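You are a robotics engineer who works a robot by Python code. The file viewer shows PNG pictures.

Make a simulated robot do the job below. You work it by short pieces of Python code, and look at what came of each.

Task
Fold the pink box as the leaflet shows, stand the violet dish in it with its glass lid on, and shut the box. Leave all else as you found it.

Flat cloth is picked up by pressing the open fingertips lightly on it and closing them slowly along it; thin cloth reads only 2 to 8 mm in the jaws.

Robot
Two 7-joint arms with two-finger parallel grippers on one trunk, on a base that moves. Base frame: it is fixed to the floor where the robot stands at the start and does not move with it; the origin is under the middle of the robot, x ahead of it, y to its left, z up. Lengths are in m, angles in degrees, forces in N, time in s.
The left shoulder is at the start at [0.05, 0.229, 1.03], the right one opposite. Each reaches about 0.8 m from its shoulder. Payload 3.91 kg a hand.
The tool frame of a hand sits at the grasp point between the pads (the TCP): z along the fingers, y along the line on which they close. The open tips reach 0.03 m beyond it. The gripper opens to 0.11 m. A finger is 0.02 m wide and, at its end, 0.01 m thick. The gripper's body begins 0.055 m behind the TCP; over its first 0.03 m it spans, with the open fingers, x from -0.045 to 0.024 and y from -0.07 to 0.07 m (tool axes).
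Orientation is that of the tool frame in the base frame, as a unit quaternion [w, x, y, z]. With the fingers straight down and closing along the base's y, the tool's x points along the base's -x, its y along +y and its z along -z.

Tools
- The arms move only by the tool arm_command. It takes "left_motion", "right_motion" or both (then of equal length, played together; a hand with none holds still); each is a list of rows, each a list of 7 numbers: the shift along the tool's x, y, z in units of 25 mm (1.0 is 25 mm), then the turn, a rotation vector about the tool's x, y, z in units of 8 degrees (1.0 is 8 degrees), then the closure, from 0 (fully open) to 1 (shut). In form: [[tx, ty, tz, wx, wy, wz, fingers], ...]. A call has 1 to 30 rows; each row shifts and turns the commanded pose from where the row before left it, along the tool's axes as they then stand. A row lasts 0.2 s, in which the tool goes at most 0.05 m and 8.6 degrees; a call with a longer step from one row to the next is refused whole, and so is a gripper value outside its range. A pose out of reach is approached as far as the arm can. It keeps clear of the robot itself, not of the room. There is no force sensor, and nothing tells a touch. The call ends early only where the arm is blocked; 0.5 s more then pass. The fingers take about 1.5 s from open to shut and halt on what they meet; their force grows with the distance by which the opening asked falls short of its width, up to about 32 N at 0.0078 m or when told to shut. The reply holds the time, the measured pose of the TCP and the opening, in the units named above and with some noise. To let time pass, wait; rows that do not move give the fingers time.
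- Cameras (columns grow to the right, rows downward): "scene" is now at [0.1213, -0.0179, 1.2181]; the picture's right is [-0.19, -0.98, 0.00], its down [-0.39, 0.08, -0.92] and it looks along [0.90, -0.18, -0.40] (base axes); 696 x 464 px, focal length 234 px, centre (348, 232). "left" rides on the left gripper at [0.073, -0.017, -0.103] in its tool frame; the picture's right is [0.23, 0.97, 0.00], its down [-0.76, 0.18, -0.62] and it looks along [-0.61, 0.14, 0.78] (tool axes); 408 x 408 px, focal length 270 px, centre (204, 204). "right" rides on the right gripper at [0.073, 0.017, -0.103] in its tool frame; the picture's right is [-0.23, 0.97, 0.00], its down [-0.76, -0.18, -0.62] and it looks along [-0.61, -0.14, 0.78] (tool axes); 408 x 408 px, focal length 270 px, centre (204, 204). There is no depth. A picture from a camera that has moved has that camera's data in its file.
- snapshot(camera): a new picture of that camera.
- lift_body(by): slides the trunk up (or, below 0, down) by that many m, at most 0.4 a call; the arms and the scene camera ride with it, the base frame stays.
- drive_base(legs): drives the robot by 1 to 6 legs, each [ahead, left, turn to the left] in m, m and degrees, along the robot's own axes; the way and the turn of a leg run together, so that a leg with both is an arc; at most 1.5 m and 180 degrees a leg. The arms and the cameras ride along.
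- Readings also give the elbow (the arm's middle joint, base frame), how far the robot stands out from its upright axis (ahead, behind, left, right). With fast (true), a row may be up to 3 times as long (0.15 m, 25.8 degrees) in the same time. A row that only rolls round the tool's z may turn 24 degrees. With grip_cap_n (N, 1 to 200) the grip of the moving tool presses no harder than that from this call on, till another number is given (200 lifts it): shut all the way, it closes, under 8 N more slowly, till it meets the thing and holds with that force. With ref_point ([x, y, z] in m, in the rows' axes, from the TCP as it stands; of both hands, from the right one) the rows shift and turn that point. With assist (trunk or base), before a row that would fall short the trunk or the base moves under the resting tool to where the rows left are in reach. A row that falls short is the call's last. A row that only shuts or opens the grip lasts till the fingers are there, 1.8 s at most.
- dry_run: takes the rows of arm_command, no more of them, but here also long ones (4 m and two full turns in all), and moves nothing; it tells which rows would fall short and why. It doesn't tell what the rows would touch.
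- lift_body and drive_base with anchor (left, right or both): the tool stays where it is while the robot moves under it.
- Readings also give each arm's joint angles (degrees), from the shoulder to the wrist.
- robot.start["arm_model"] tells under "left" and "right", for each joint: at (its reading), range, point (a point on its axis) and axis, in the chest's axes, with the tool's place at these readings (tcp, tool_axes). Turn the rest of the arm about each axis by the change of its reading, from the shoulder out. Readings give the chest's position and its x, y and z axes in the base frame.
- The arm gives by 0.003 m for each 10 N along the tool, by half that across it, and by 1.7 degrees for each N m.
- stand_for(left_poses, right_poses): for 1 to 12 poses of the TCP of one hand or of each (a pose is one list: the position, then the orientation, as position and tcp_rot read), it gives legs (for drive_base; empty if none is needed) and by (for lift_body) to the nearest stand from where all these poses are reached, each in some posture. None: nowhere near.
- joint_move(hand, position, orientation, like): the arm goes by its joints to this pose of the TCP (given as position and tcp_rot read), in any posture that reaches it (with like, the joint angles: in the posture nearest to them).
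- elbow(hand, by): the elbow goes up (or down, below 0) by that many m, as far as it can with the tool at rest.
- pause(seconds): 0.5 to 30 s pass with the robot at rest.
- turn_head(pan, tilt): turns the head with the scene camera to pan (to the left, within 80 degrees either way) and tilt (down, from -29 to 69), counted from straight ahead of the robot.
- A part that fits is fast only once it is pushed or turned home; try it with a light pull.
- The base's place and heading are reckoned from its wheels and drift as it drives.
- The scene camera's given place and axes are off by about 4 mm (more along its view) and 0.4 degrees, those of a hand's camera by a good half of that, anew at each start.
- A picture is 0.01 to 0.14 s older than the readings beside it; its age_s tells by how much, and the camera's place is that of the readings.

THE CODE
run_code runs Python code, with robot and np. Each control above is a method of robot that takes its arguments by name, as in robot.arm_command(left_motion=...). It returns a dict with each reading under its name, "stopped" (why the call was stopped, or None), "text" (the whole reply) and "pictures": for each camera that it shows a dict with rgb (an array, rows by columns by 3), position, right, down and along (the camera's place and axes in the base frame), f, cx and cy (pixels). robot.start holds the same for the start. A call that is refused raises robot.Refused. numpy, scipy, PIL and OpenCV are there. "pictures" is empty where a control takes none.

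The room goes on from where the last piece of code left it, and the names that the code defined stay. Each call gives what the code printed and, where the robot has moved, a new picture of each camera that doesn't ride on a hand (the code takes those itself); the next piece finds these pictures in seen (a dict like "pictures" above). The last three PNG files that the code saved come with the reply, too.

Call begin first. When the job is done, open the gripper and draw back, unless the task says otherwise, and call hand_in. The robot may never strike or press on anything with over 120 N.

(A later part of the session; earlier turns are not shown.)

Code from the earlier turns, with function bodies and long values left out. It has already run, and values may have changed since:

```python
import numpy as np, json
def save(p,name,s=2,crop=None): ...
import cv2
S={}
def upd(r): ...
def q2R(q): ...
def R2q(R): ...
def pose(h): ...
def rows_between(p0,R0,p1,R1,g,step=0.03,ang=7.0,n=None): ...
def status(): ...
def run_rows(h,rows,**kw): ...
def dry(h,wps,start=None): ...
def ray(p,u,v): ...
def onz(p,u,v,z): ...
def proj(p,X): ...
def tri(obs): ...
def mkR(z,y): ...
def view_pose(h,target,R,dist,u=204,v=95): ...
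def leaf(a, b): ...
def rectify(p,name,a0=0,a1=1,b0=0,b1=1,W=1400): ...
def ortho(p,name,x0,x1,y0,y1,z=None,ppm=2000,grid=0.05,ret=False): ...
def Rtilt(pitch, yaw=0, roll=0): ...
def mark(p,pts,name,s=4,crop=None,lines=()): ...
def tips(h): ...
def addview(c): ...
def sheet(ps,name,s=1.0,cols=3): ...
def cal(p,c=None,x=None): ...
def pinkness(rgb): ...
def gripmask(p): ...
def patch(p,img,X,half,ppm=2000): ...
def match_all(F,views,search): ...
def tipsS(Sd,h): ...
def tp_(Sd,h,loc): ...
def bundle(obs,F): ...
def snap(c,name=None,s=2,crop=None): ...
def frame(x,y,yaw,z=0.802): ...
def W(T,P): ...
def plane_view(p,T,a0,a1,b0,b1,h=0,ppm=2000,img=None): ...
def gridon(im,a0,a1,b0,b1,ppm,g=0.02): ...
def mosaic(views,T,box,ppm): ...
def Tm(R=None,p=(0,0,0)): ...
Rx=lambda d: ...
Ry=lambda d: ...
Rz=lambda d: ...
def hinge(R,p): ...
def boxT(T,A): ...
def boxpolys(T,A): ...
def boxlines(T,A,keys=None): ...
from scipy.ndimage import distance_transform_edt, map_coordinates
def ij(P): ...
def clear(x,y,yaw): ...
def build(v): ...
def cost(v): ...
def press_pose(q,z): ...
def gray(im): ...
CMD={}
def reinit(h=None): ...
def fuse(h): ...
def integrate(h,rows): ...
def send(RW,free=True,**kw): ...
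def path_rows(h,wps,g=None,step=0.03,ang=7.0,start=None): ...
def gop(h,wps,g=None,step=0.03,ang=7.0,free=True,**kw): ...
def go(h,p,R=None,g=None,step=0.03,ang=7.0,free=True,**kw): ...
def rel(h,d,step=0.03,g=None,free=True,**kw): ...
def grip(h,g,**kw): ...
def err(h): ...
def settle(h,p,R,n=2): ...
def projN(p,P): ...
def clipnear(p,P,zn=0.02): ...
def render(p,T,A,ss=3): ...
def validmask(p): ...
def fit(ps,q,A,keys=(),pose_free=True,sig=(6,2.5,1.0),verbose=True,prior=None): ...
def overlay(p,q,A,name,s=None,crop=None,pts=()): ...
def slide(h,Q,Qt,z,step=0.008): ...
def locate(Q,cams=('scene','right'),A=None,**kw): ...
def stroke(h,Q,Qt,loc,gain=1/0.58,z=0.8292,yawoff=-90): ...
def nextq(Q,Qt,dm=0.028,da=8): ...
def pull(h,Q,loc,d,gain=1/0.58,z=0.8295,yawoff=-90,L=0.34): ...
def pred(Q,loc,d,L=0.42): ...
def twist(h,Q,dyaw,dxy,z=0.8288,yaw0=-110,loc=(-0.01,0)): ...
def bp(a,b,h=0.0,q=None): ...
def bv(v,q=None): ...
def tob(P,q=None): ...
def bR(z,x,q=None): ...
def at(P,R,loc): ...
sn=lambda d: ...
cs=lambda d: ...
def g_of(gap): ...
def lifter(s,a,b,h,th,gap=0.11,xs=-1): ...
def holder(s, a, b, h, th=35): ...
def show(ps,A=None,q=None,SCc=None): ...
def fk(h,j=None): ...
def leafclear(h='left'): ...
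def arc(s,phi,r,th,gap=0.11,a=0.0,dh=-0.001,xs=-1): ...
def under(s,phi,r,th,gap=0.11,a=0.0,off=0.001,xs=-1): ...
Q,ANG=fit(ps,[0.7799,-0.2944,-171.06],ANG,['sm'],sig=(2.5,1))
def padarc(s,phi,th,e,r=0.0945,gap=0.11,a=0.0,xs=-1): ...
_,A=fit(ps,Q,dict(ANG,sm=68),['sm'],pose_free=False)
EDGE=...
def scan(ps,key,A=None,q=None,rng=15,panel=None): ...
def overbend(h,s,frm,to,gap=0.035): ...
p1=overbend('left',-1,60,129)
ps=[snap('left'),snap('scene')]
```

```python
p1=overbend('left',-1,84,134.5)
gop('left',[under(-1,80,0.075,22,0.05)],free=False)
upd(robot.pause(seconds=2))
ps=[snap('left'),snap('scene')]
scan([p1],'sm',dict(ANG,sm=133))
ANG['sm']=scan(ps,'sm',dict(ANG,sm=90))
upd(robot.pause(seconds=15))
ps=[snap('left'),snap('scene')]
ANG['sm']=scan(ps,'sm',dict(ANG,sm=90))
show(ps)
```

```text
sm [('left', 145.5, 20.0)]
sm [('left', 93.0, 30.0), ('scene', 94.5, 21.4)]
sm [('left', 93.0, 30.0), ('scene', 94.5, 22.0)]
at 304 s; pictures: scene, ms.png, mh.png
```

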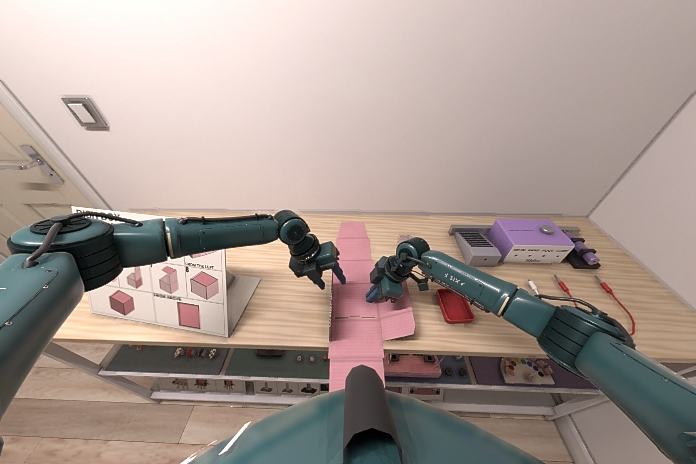

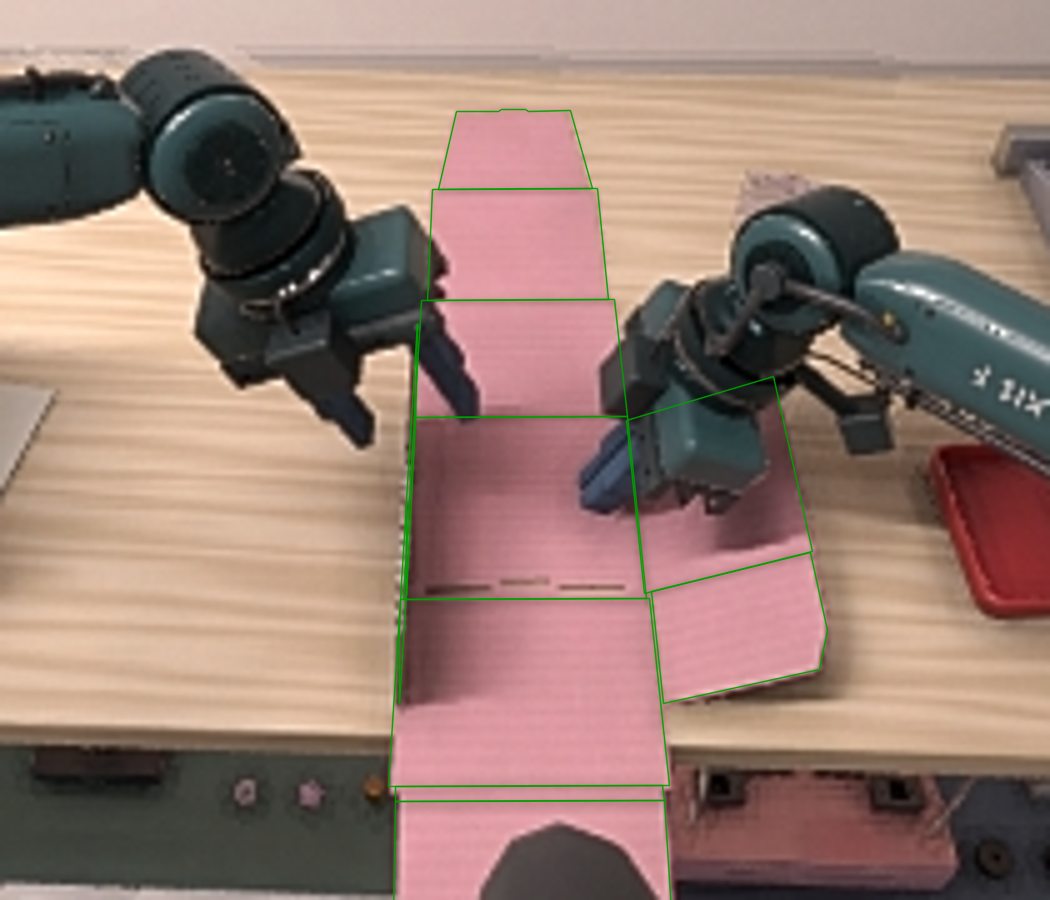

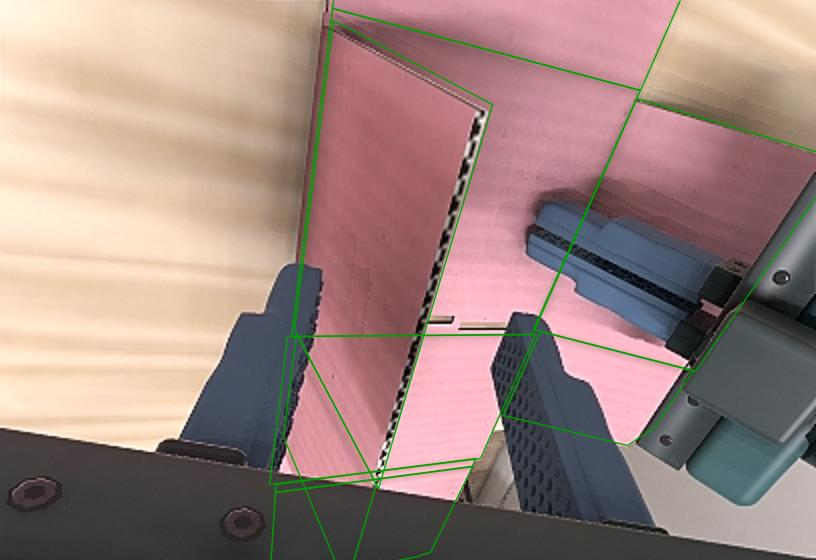

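```python
def inside(s,phi,r=0.075,gap=0.045,a=0.0,th=0,xs=-1):
    cb=0.066+r*cs(phi)-0.001*sn(phi); ch=-0.001+r*sn(phi)+0.001*cs(phi)
    return lifter(s,a,cb+gap*cs(th),ch-gap*sn(th),th,gap,xs)
def unbend(h,s,to,key):
    gop(h,[inside(s,ph) for ph in [100]+list(np.arange(90,to,-10))+[to]],step=0.008,free=False)
    gop(h,[inside(s,ph) for ph in list(np.arange(to+10,100,10))+[102]],step=0.01,free=False)
    upd(robot.pause(seconds=0.7))
    ps=[snap(h),snap('scene')]
    ANG[key]=scan(ps[:1],key,dict(ANG,**{key:90}));return ps
for to in(70,62,56,51,47,44):
    ps=unbend('left',-1,to,'sm');print(to,ANG['sm'])
    if ANG['sm']<90: break
show(ps)
```

```text
sm [('left', 80.5, 30.0)]
70 80.5
at 310 s; pictures: scene, ms.png, mh.png
```

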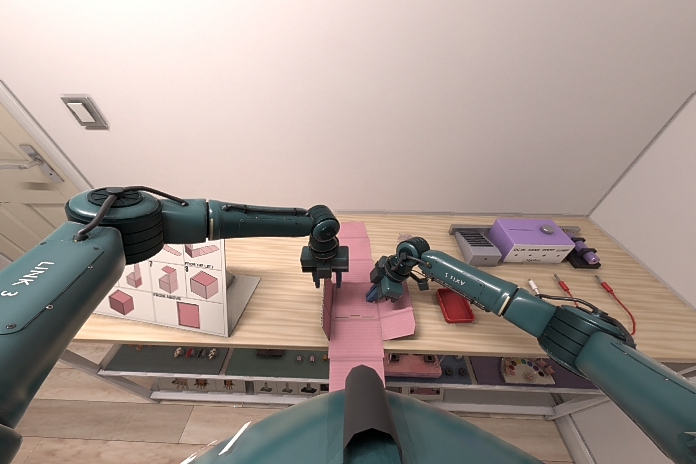

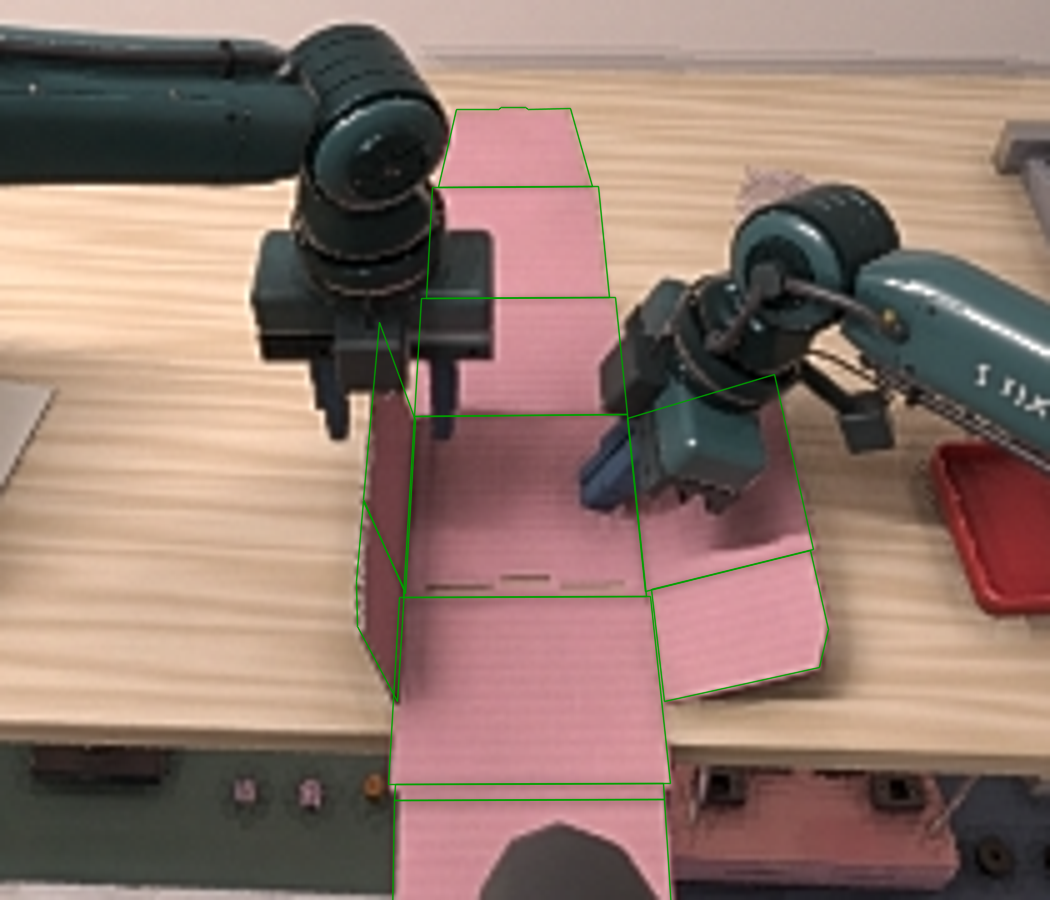

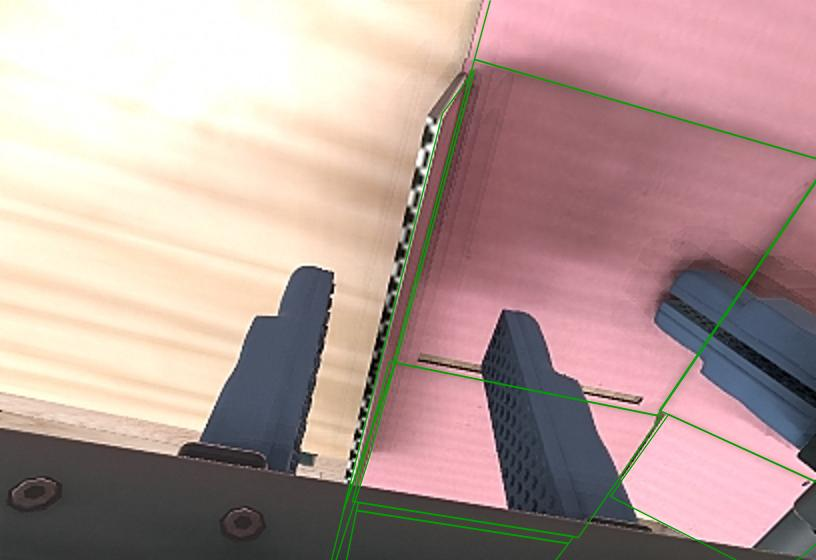

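```python
gop('left',[under(-1,72,0.075,25,0.04)],free=False)
p1=overbend('left',-1,76,131.5)
gop('left',[under(-1,78,0.075,22,0.05)],free=False)
ps=[snap('left'),snap('scene')]
ANG['sm']=scan(ps,'sm',dict(ANG,sm=90))
show(ps)
```

```text
sm [('left', 95.5, 29.9), ('scene', 79.0, 20.8)]
at 319 s; pictures: scene, ms.png, mh.png
```

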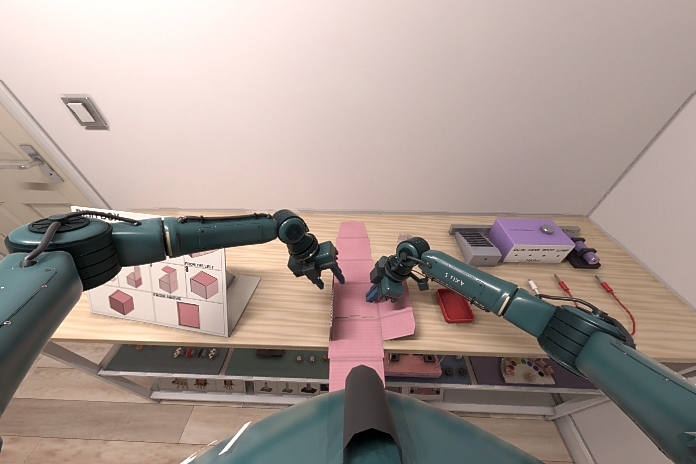

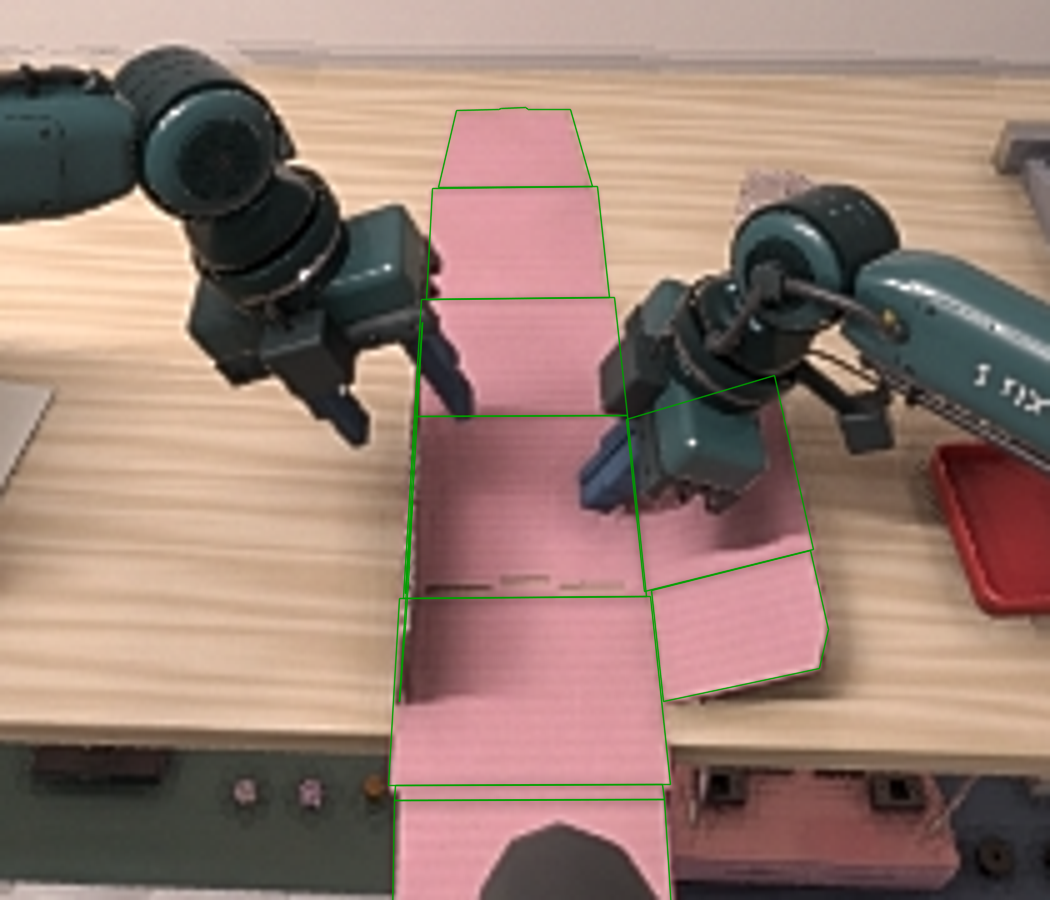

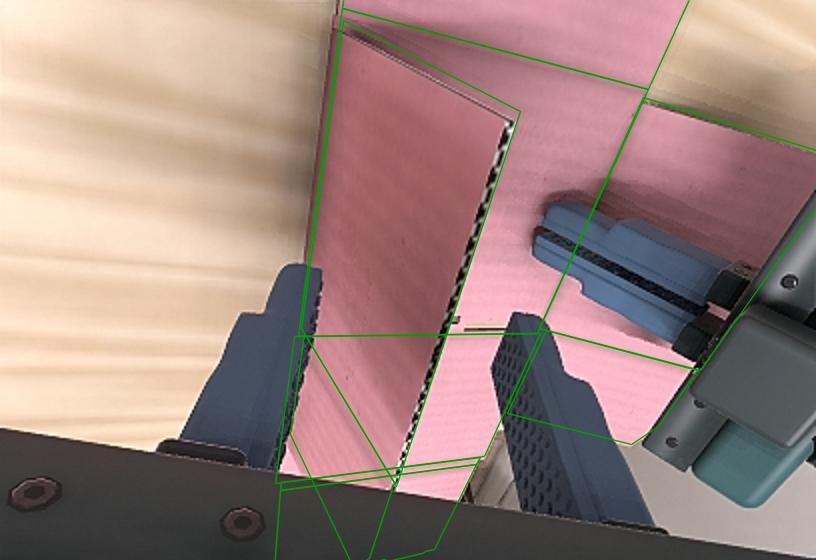

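```python
for to in(80,):
    ps=unbend('left',-1,to,'sm');print(to,ANG['sm'])
show(ps)
```

```text
sm [('left', 84.0, 29.8)]
80 84.0
at 323 s; pictures: scene, ms.png, mh.png
```

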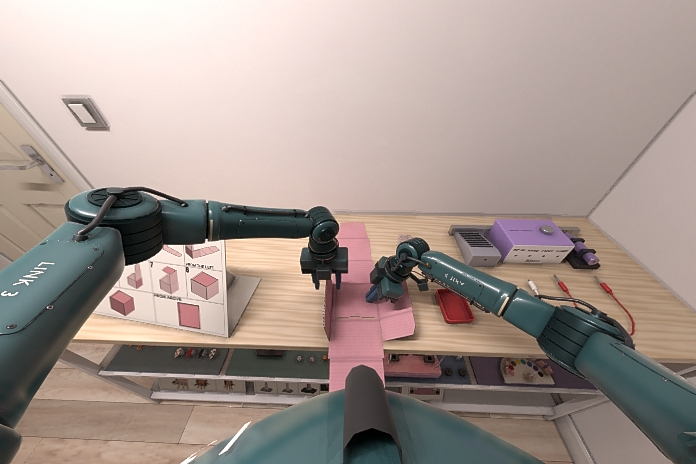

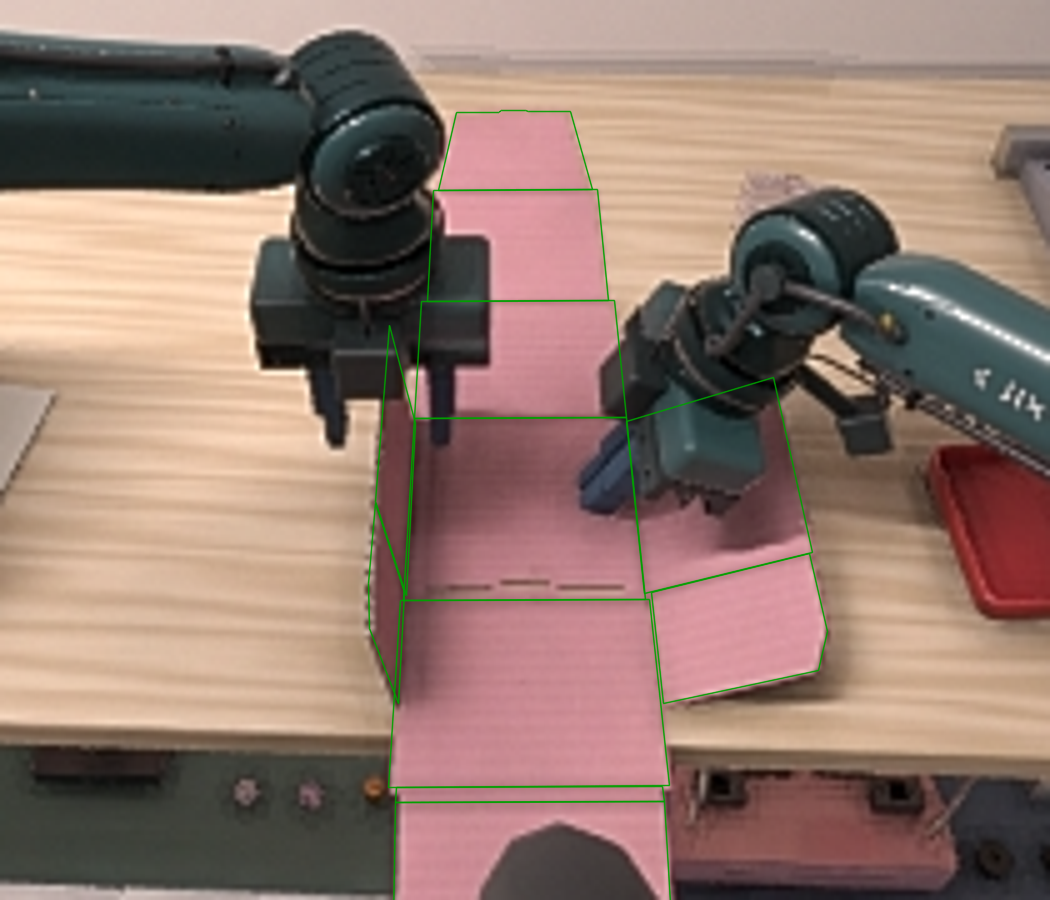

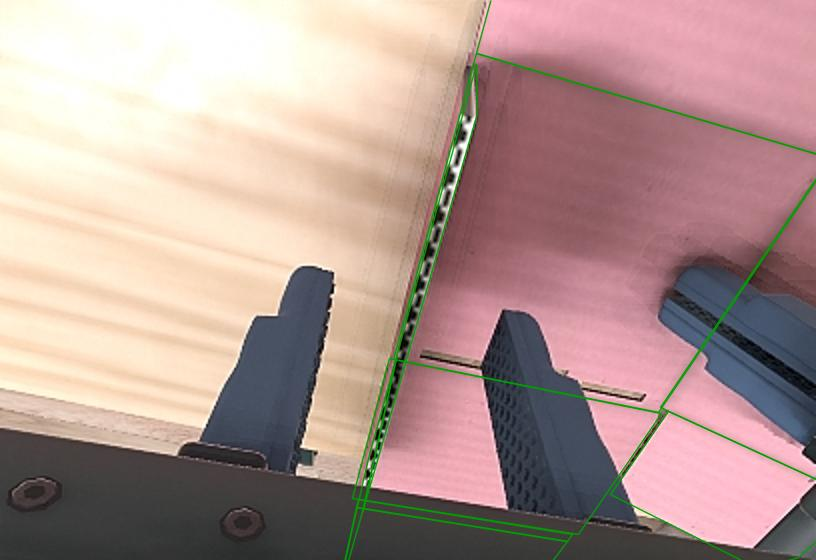

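```python
gop('left',[under(-1,80,0.075,5,0.045),under(-1,91,0.075,5,0.045)],step=0.005,free=False)
gop('left',[under(-1,76,0.075,5,0.045)],step=0.008,free=False)
upd(robot.pause(seconds=1))
ps=[snap('left'),snap('scene')]
ANG['sm']=scan(ps[:1],'sm',dict(ANG,sm=90))
show(ps)
```

```text
sm [('left', 91.5, 29.5)]
at 327 s; pictures: scene, ms.png, mh.png
```

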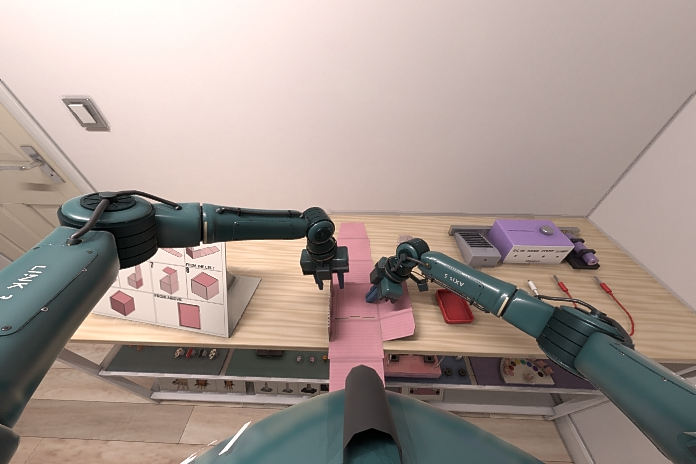

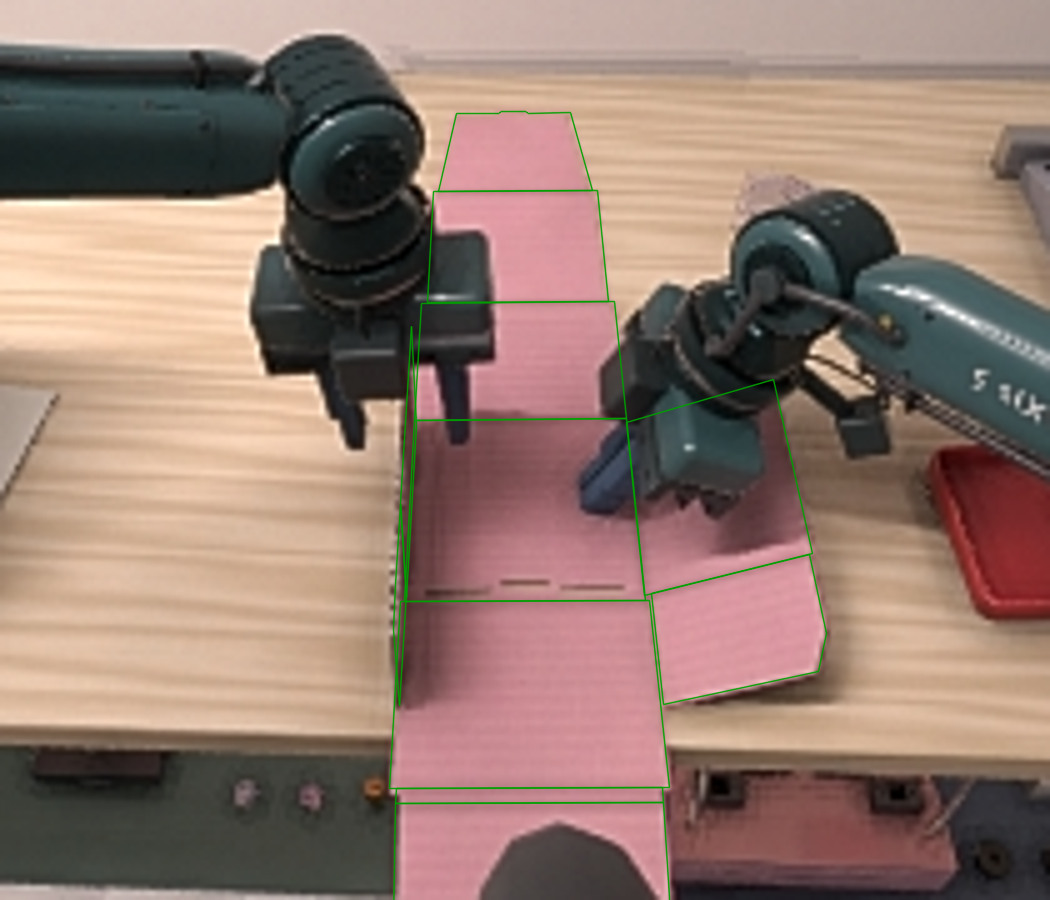

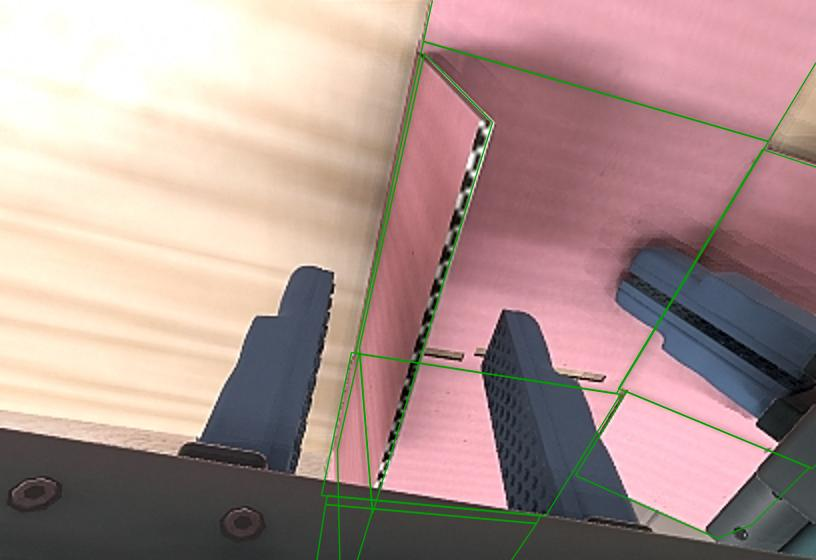

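```python
def holderF(a,b,h,th=30,gap=0.03):
    R=bR((-sn(th),0,-cs(th)),(1,0,0)); p,R=at(bp(a,b,h),R,(0.01,0,0.03)); return p,R,g_of(gap)
rel('left',[0,0,0.06],free=False)
gop('right',[holder(-1,0,0.05,0.01,25)],step=0.006,free=False)
w=[holder(-1,0,0.06,0.11,25),lifter(1,0,0.18,0.12,30,0.06),lifter(1,0,0.175,0.03,40,0.06),under(1,18,0.10,45,0.06)]
print(dry('right',w)); gop('right',w)
p0,R0=CMD['left']
w=[(p0+[0,0,0.02],Rtilt(0,-90)),holderF(0.12,-0.035,0.15,15),holderF(0.12,-0.035,0.13),holderF(0.12,-0.035,0.01)]
print(dry('left',w)); gop('left',w); print(leafclear())
ps=[snap('right'),snap('scene'),snap('left')]
Q,_=fit(ps,Q,ANG,sig=(2.5,1)); scan(ps,'sp')
show(ps);status()
```

```text
every row is in reach
!! right off by [5.4 1.6 2.3]
every row is in reach
0.208
fit [   0.7821   -0.2929 -170.2208] {}
sp [('right', 27.5, 29.4), ('scene', 35.0, 21.9), ('left', 12.0, 0.0)]
left [ 0.6499 -0.2781  0.8442] z [ 0.492  0.076 -0.867] y [-0.151  0.989  0.001] gap 0.0296 j [77.1, 10.2, -126.9, 110.5, 32.4, -74.7, 124.2]
right [ 0.8108 -0.4521  0.8757] z [-0.111  0.696 -0.709] y [ 0.107 -0.701 -0.705] gap 0.0599 j [40.9, 39.6, -53.5, 74.4, -80.4, 66.2, 12.0]
base [0.2981, -0.3601, 8.4] chest [0.2971, -0.3589, 1.2488] t 341.4
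at 341 s; pictures: scene, ms.png, mh.png
```

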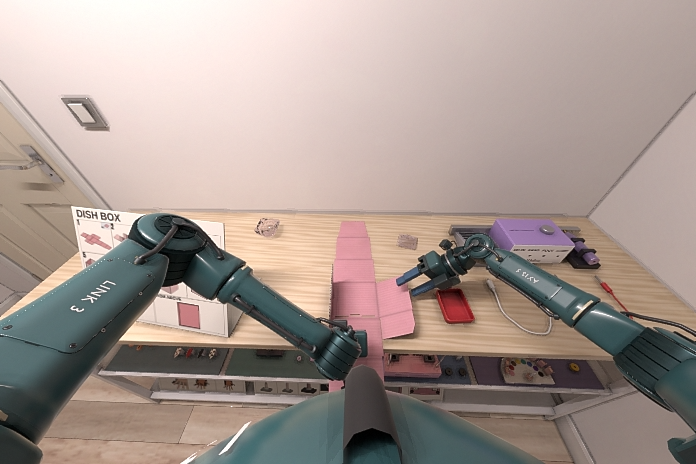

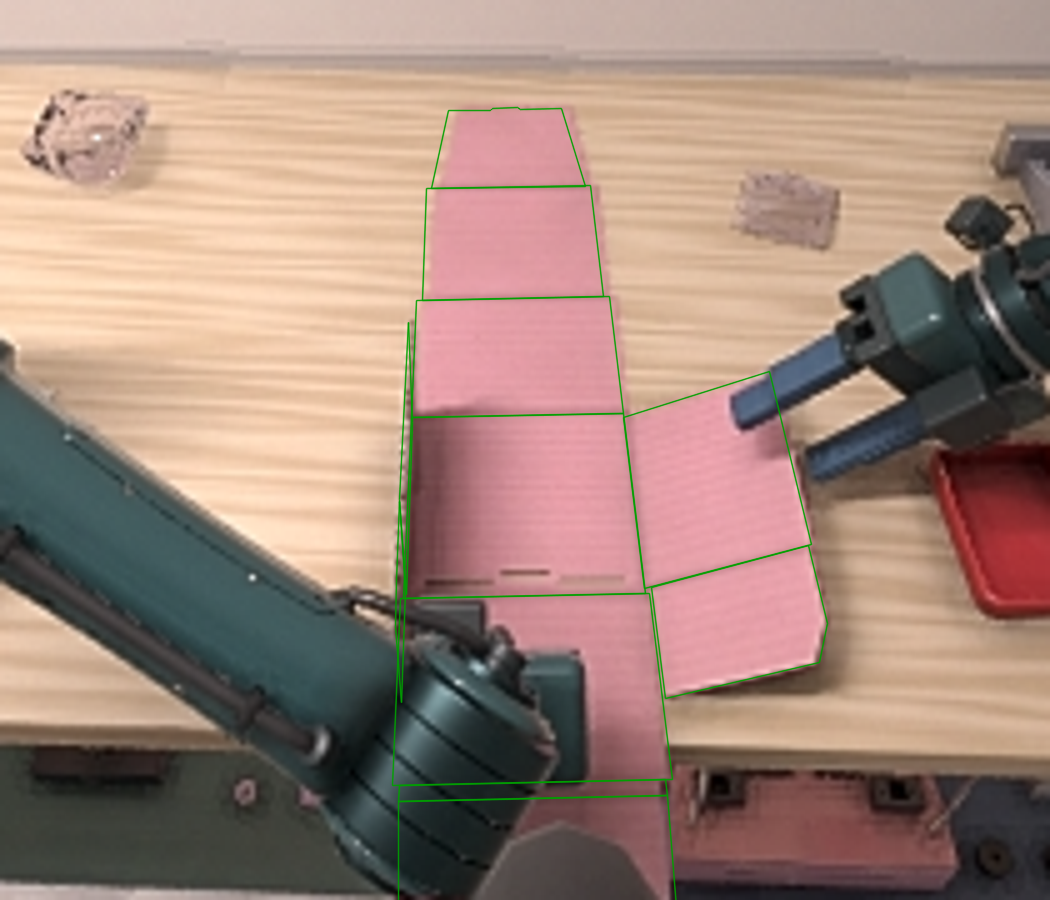

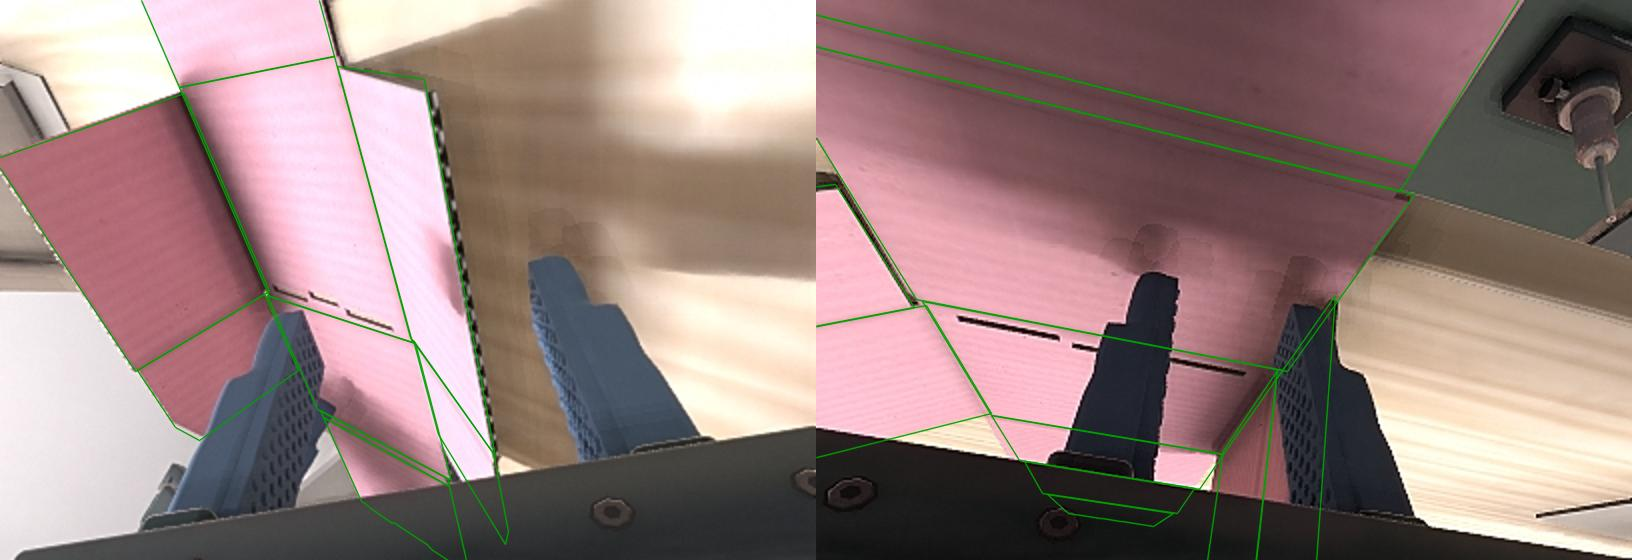

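```python
Q=np.array([0.7808,-0.294,-171.15])
print(err('right'),err('left'))
reinit('right'); w=under(1,18,0.10,45,0.06); gop('right',[w]); settle('right',*w[:2],2); print(err('right'))
gop('left',[holderF(0.12,-0.028,0.006)]); gop('left',[holderF(0.12,-0.028,-0.0018)],step=0.004,free=False); print(err('left'))
gop('right',[under(1,20,0.085,45,0.06),under(1,26,0.078,45,0.06),under(1,36,0.077,45,0.06),under(1,46,0.075,42,0.06),under(1,56,0.075,35,0.06)],step=0.008,free=False)
gop('right',[under(1,56,0.075,35,0.035)],step=0.005,free=False)
ps=[snap('right'),snap('scene')]
ANG['sp']=scan(ps[:1],'sp',dict(ANG,sp=56));show(ps)
```

```text
(array([5.2, 1.4, 2.3]), array([-0.2,  0.2,  0. ])) (array([-0.5,  0.5,  0.9]), array([ 0. ,  0.1, -0.1]))
(array([-2.3, -0.9, -0.8]), array([ 0.1, -0.2,  0.1]))
(array([-2.2,  1.1,  3.1]), array([0.1, 0. , 0.2]))
sp [('right', 57.5, 29.2)]
at 349 s; pictures: scene, ms.png, mh.png
```

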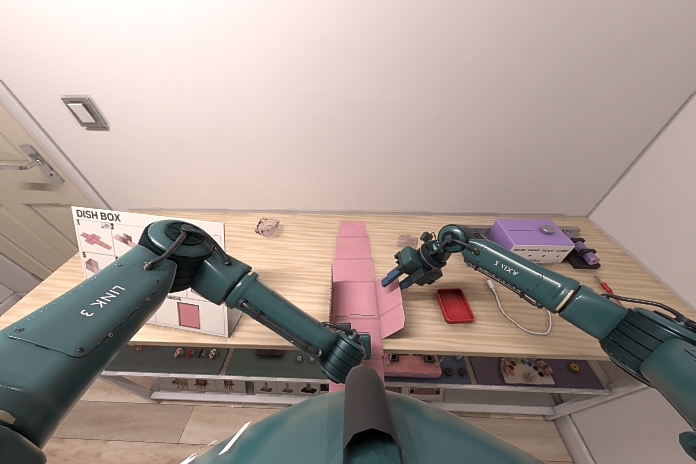

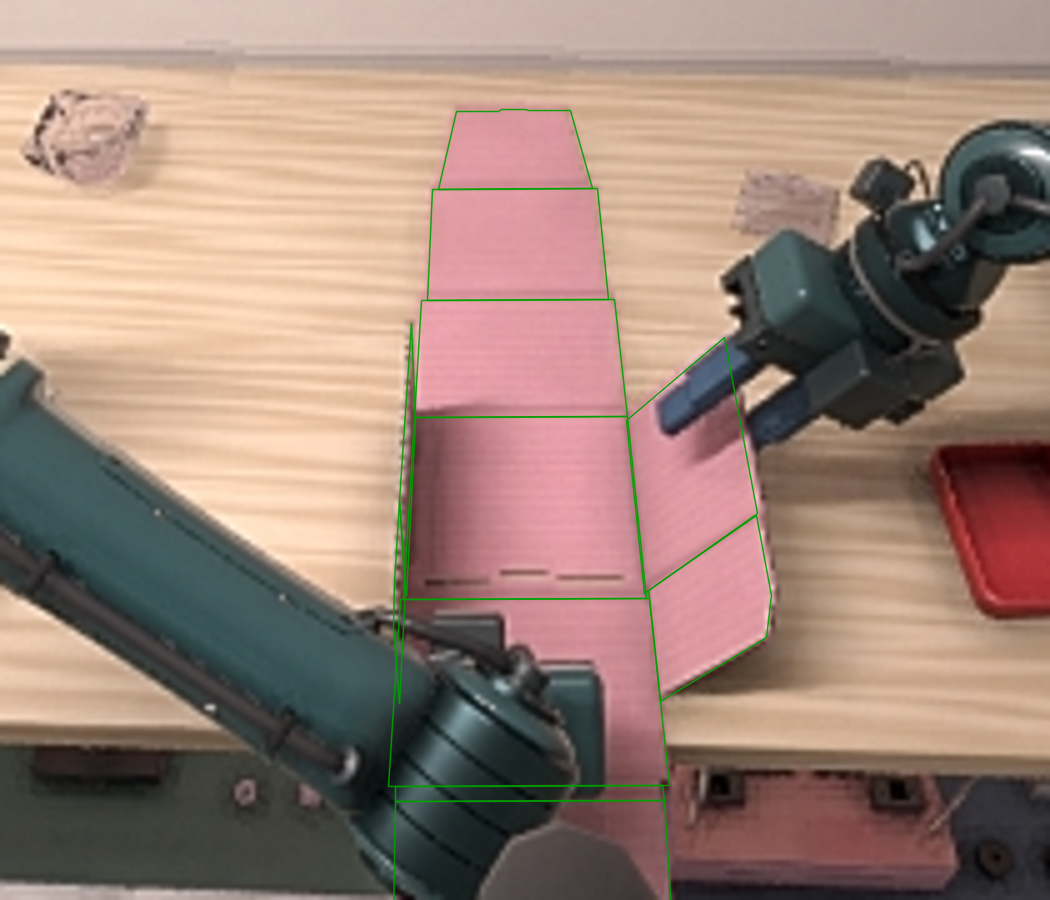

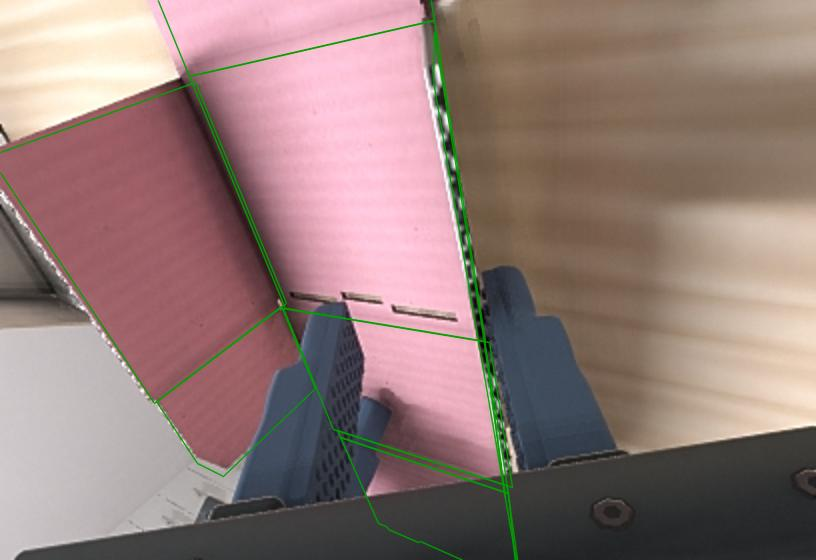

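```python
p1=overbend('right',1,60,133)
gop('right',[under(1,76,0.075,15,0.05)],free=False)
ps=[snap('right'),snap('scene'),snap('left')]
ANG['sp']=scan(ps[:1],'sp',dict(ANG,sp=88))
q,_=fit(ps[1:2],Q,ANG,sig=(2.5,1));q,_=fit(ps,Q,ANG,sig=(2.5,1))
show(ps,q=q)
```

```text
sp [('right', 91.0, 29.9)]
fit [   0.8357   -0.29   -171.5794] {}
fit [   0.7848   -0.2917 -170.235 ] {}
at 357 s; pictures: scene, ms.png, mh.png
```

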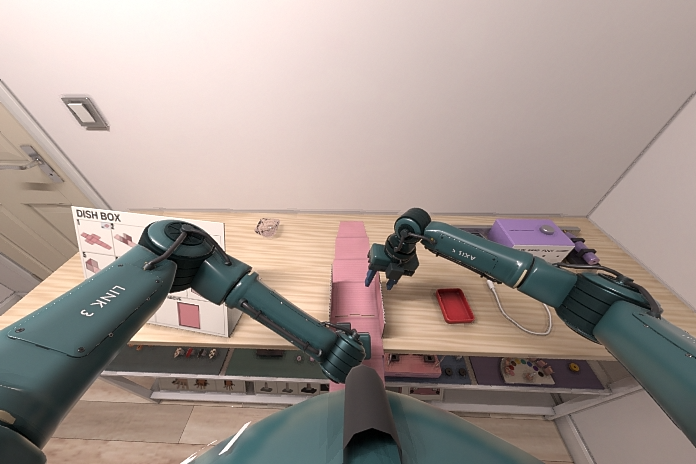

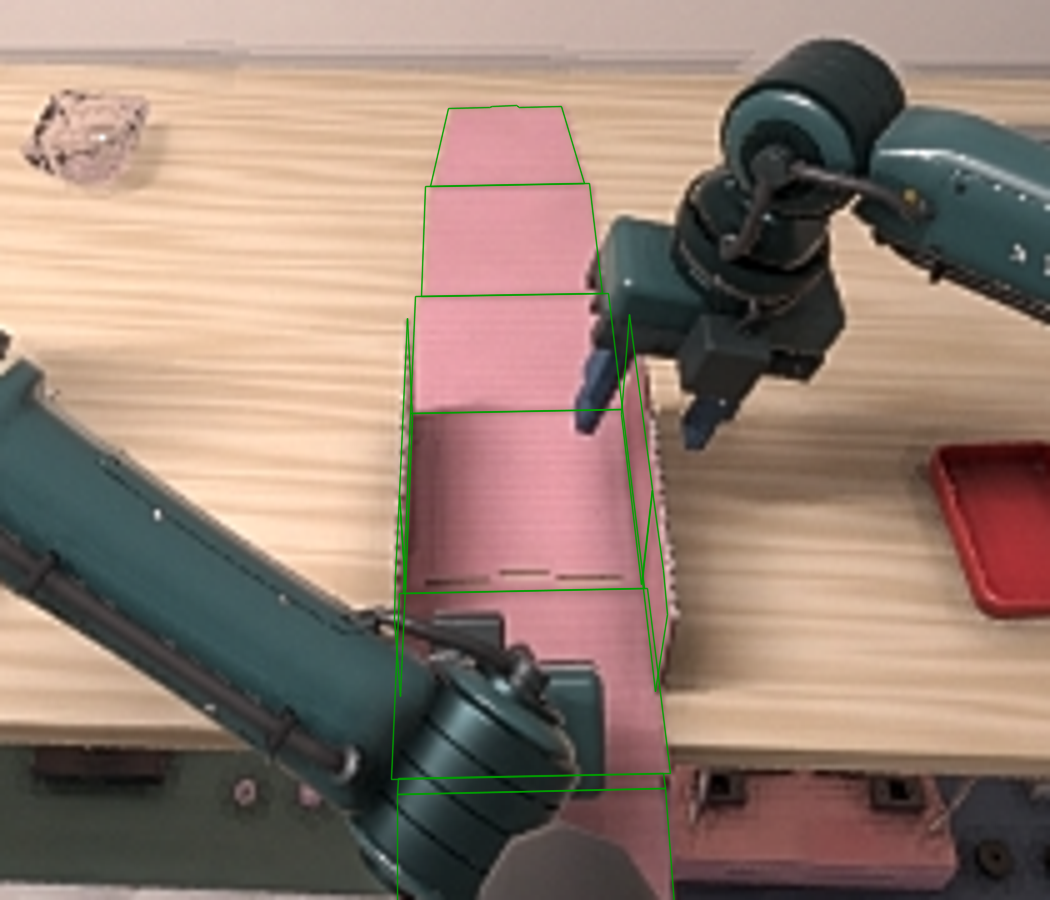

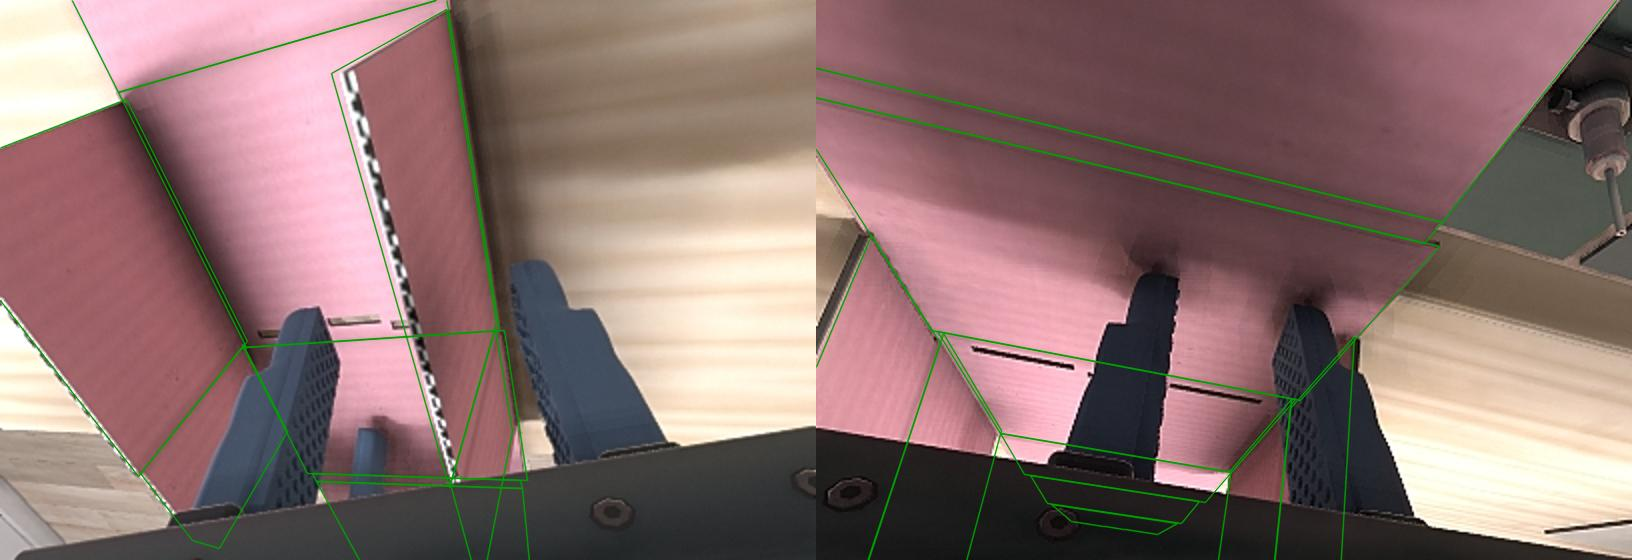

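```python
_vm=validmask
def validmask(p):
    m=_vm(p)
    if p['cam']=='scene':
        f=p['rgb'].astype(int); grayish=((f.max(-1)-f.min(-1))<28)&(f.sum(-1)<480)
        m[cv2.dilate(cv2.morphologyEx(grayish.astype(np.uint8),cv2.MORPH_OPEN,np.ones((3,3))),np.ones((5,5)))>0]=0
    return m
Q=np.array([0.7845,-0.2925,-170.7]);ANG['sp']=89
def pinchwall(s,a,h,gap,xs=-1,q=None):
    R=bR((0,0,-1),(xs,0,0),q); p,R=at(bp(a,s*0.066,h,q),R,(0,0,0.03)); return p,R,g_of(gap)
gop('right',[pinchwall(1,0.0,0.11,0.04)],step=0.015,free=False)
gop('left',[holderF(0.125,-0.02,0.03)],step=0.008,free=False)
gop('right',[pinchwall(1,-0.02,0.15,0.04)]);gop('right',[pinchwall(1,-0.025,0.13,0.04)])
ps=[snap('right'),snap('scene'),snap('left')]
print(err('right'),err('left'))
for sub in([0],[1],[2],[0,1,2]): q,_=fit([ps[i] for i in sub],Q,ANG,sig=(2.5,1))
Q=q
ANG['sp']=scan(ps[:1],'sp');ANG['sm']=scan(ps[:1],'sm')
show(ps)
```

```text
(array([-1.9, -0.8, -2. ]), array([ 0.1,  0. , -0.1])) (array([-0.2, -1.1, -0.4]), array([0.1, 0.1, 0.2]))
fit [   0.7836   -0.294  -170.5615] {}
fit [   0.7796   -0.2934 -173.2063] {}
fit [   0.7872   -0.2909 -170.2843] {}
fit [   0.7862   -0.2923 -170.9559] {}
sp [('right', 89.0, 29.9)]
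sm [('right', 93.0, 27.7)]
at 361 s; pictures: scene, ms.png, mh.png
```

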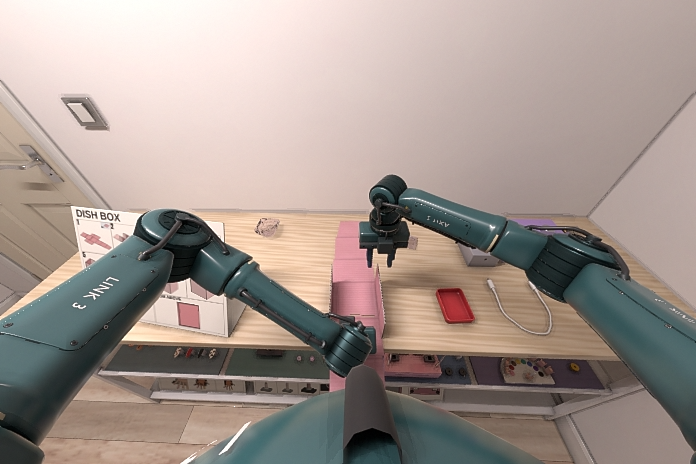

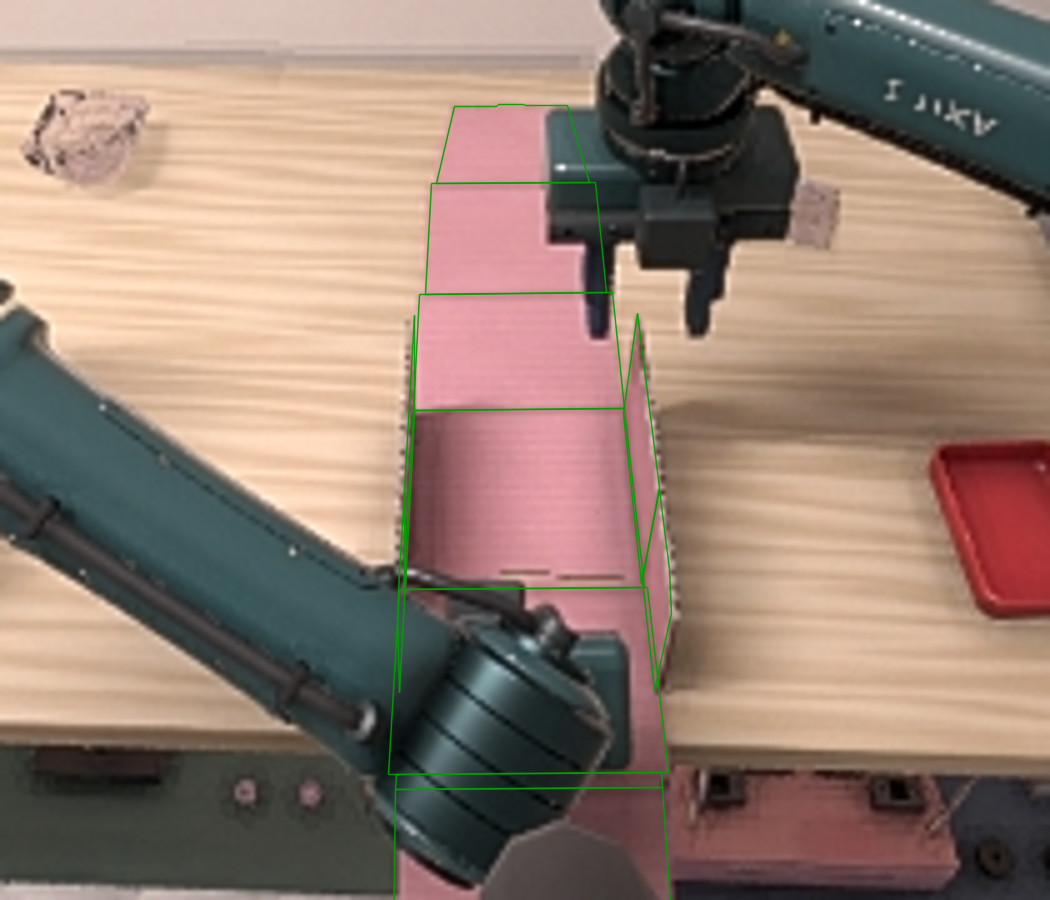

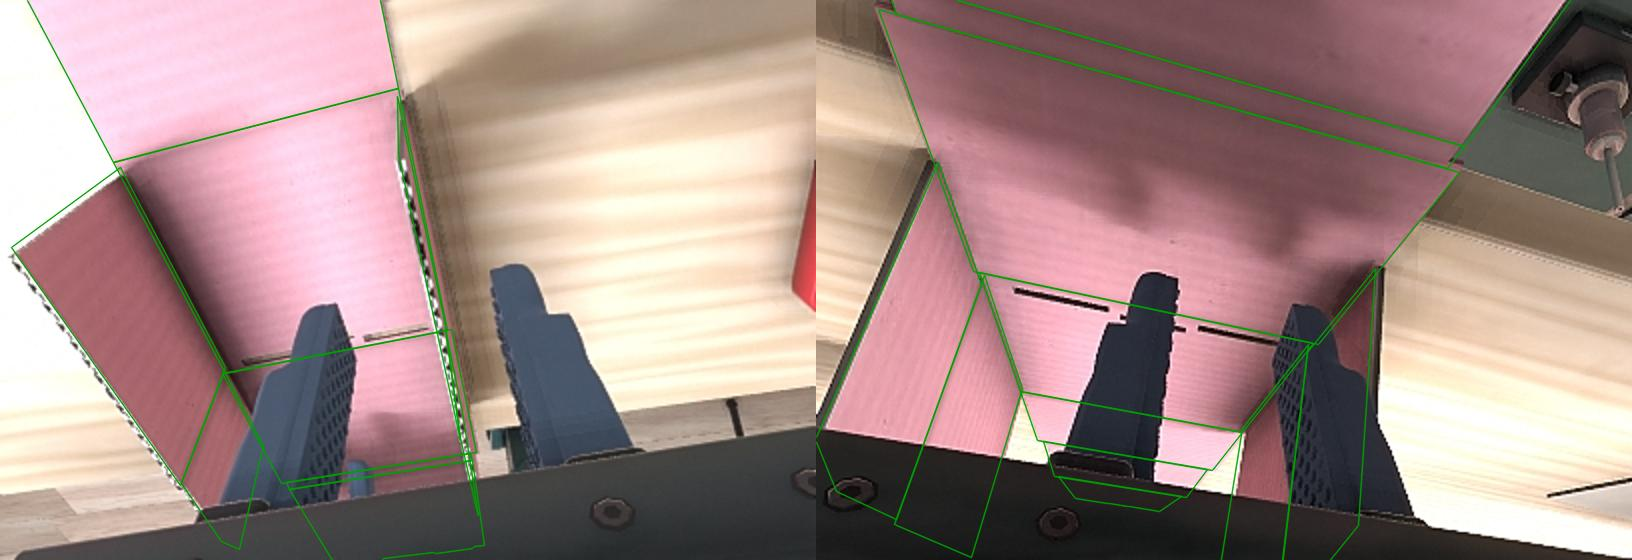

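```python
Q=np.array([0.785,-0.293,-170.8]);ANG.update(sp=90,sm=91)
gop('right',[pinchwall(1,-0.028,0.055,0.03)],step=0.015); settle('right',*pinchwall(1,-0.028,0.055,0.03)[:2],1)
grip('right',g_of(0.012)); grip('right',1.0,grip_cap_n=15)
print(S['right_finger_gap'],err('right'))
def earpush(s,psi,r=0.04,h=0.03,th=25,extra=0.0):
    u=np.array([cs(psi),-s*sn(psi)]);n=np.array([sn(psi),s*cs(psi)])
    d=0.001+0.009*abs(n[0])+(0.0095+0.005*max(0,1-psi/25))*abs(n[1])+extra
    c=np.array([0.0565,s*0.066])+r*u+d*n
    R=bR((-sn(th),0,-cs(th)),(1,0,0)); p,R=at(bp(c[0],c[1],h),R,(0,0,0.03)); return p,R,0.99
w=[holderF(0.15,-0.01,0.035,25,0.001),holderF(0.15,0.09,0.035,25,0.001),earpush(1,0,extra=0.008)]
print(dry('left',w+[earpush(1,60),earpush(1,130)]))
gop('left',w,step=0.02)
ps=[snap('right'),snap('scene'),snap('left')]
show(ps);status()
```

```text
0.0026 (array([-0.2, -0.5, -0.7]), array([ 0.1, -0. , -0. ]))
every row is in reach
left [ 0.6913 -0.399   0.8576] z [ 0.421  0.065 -0.904] y [-0.159  0.987 -0.003] gap 0.0 j [73.9, -7.3, -116.4, 87.6, 47.9, -73.5, 111.8]
right [ 0.8229 -0.3543  0.8861] z [-0.     0.004 -1.   ] y [ 0.159 -0.987 -0.004] gap 0.0026 j [62.9, 15.9, -78.3, 68.9, -115.5, 84.0, 50.9]
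base [0.2981, -0.3601, 8.4] chest [0.297, -0.3577, 1.2501] t 367.5
at 367 s; pictures: scene, ms.png, mh.png
```

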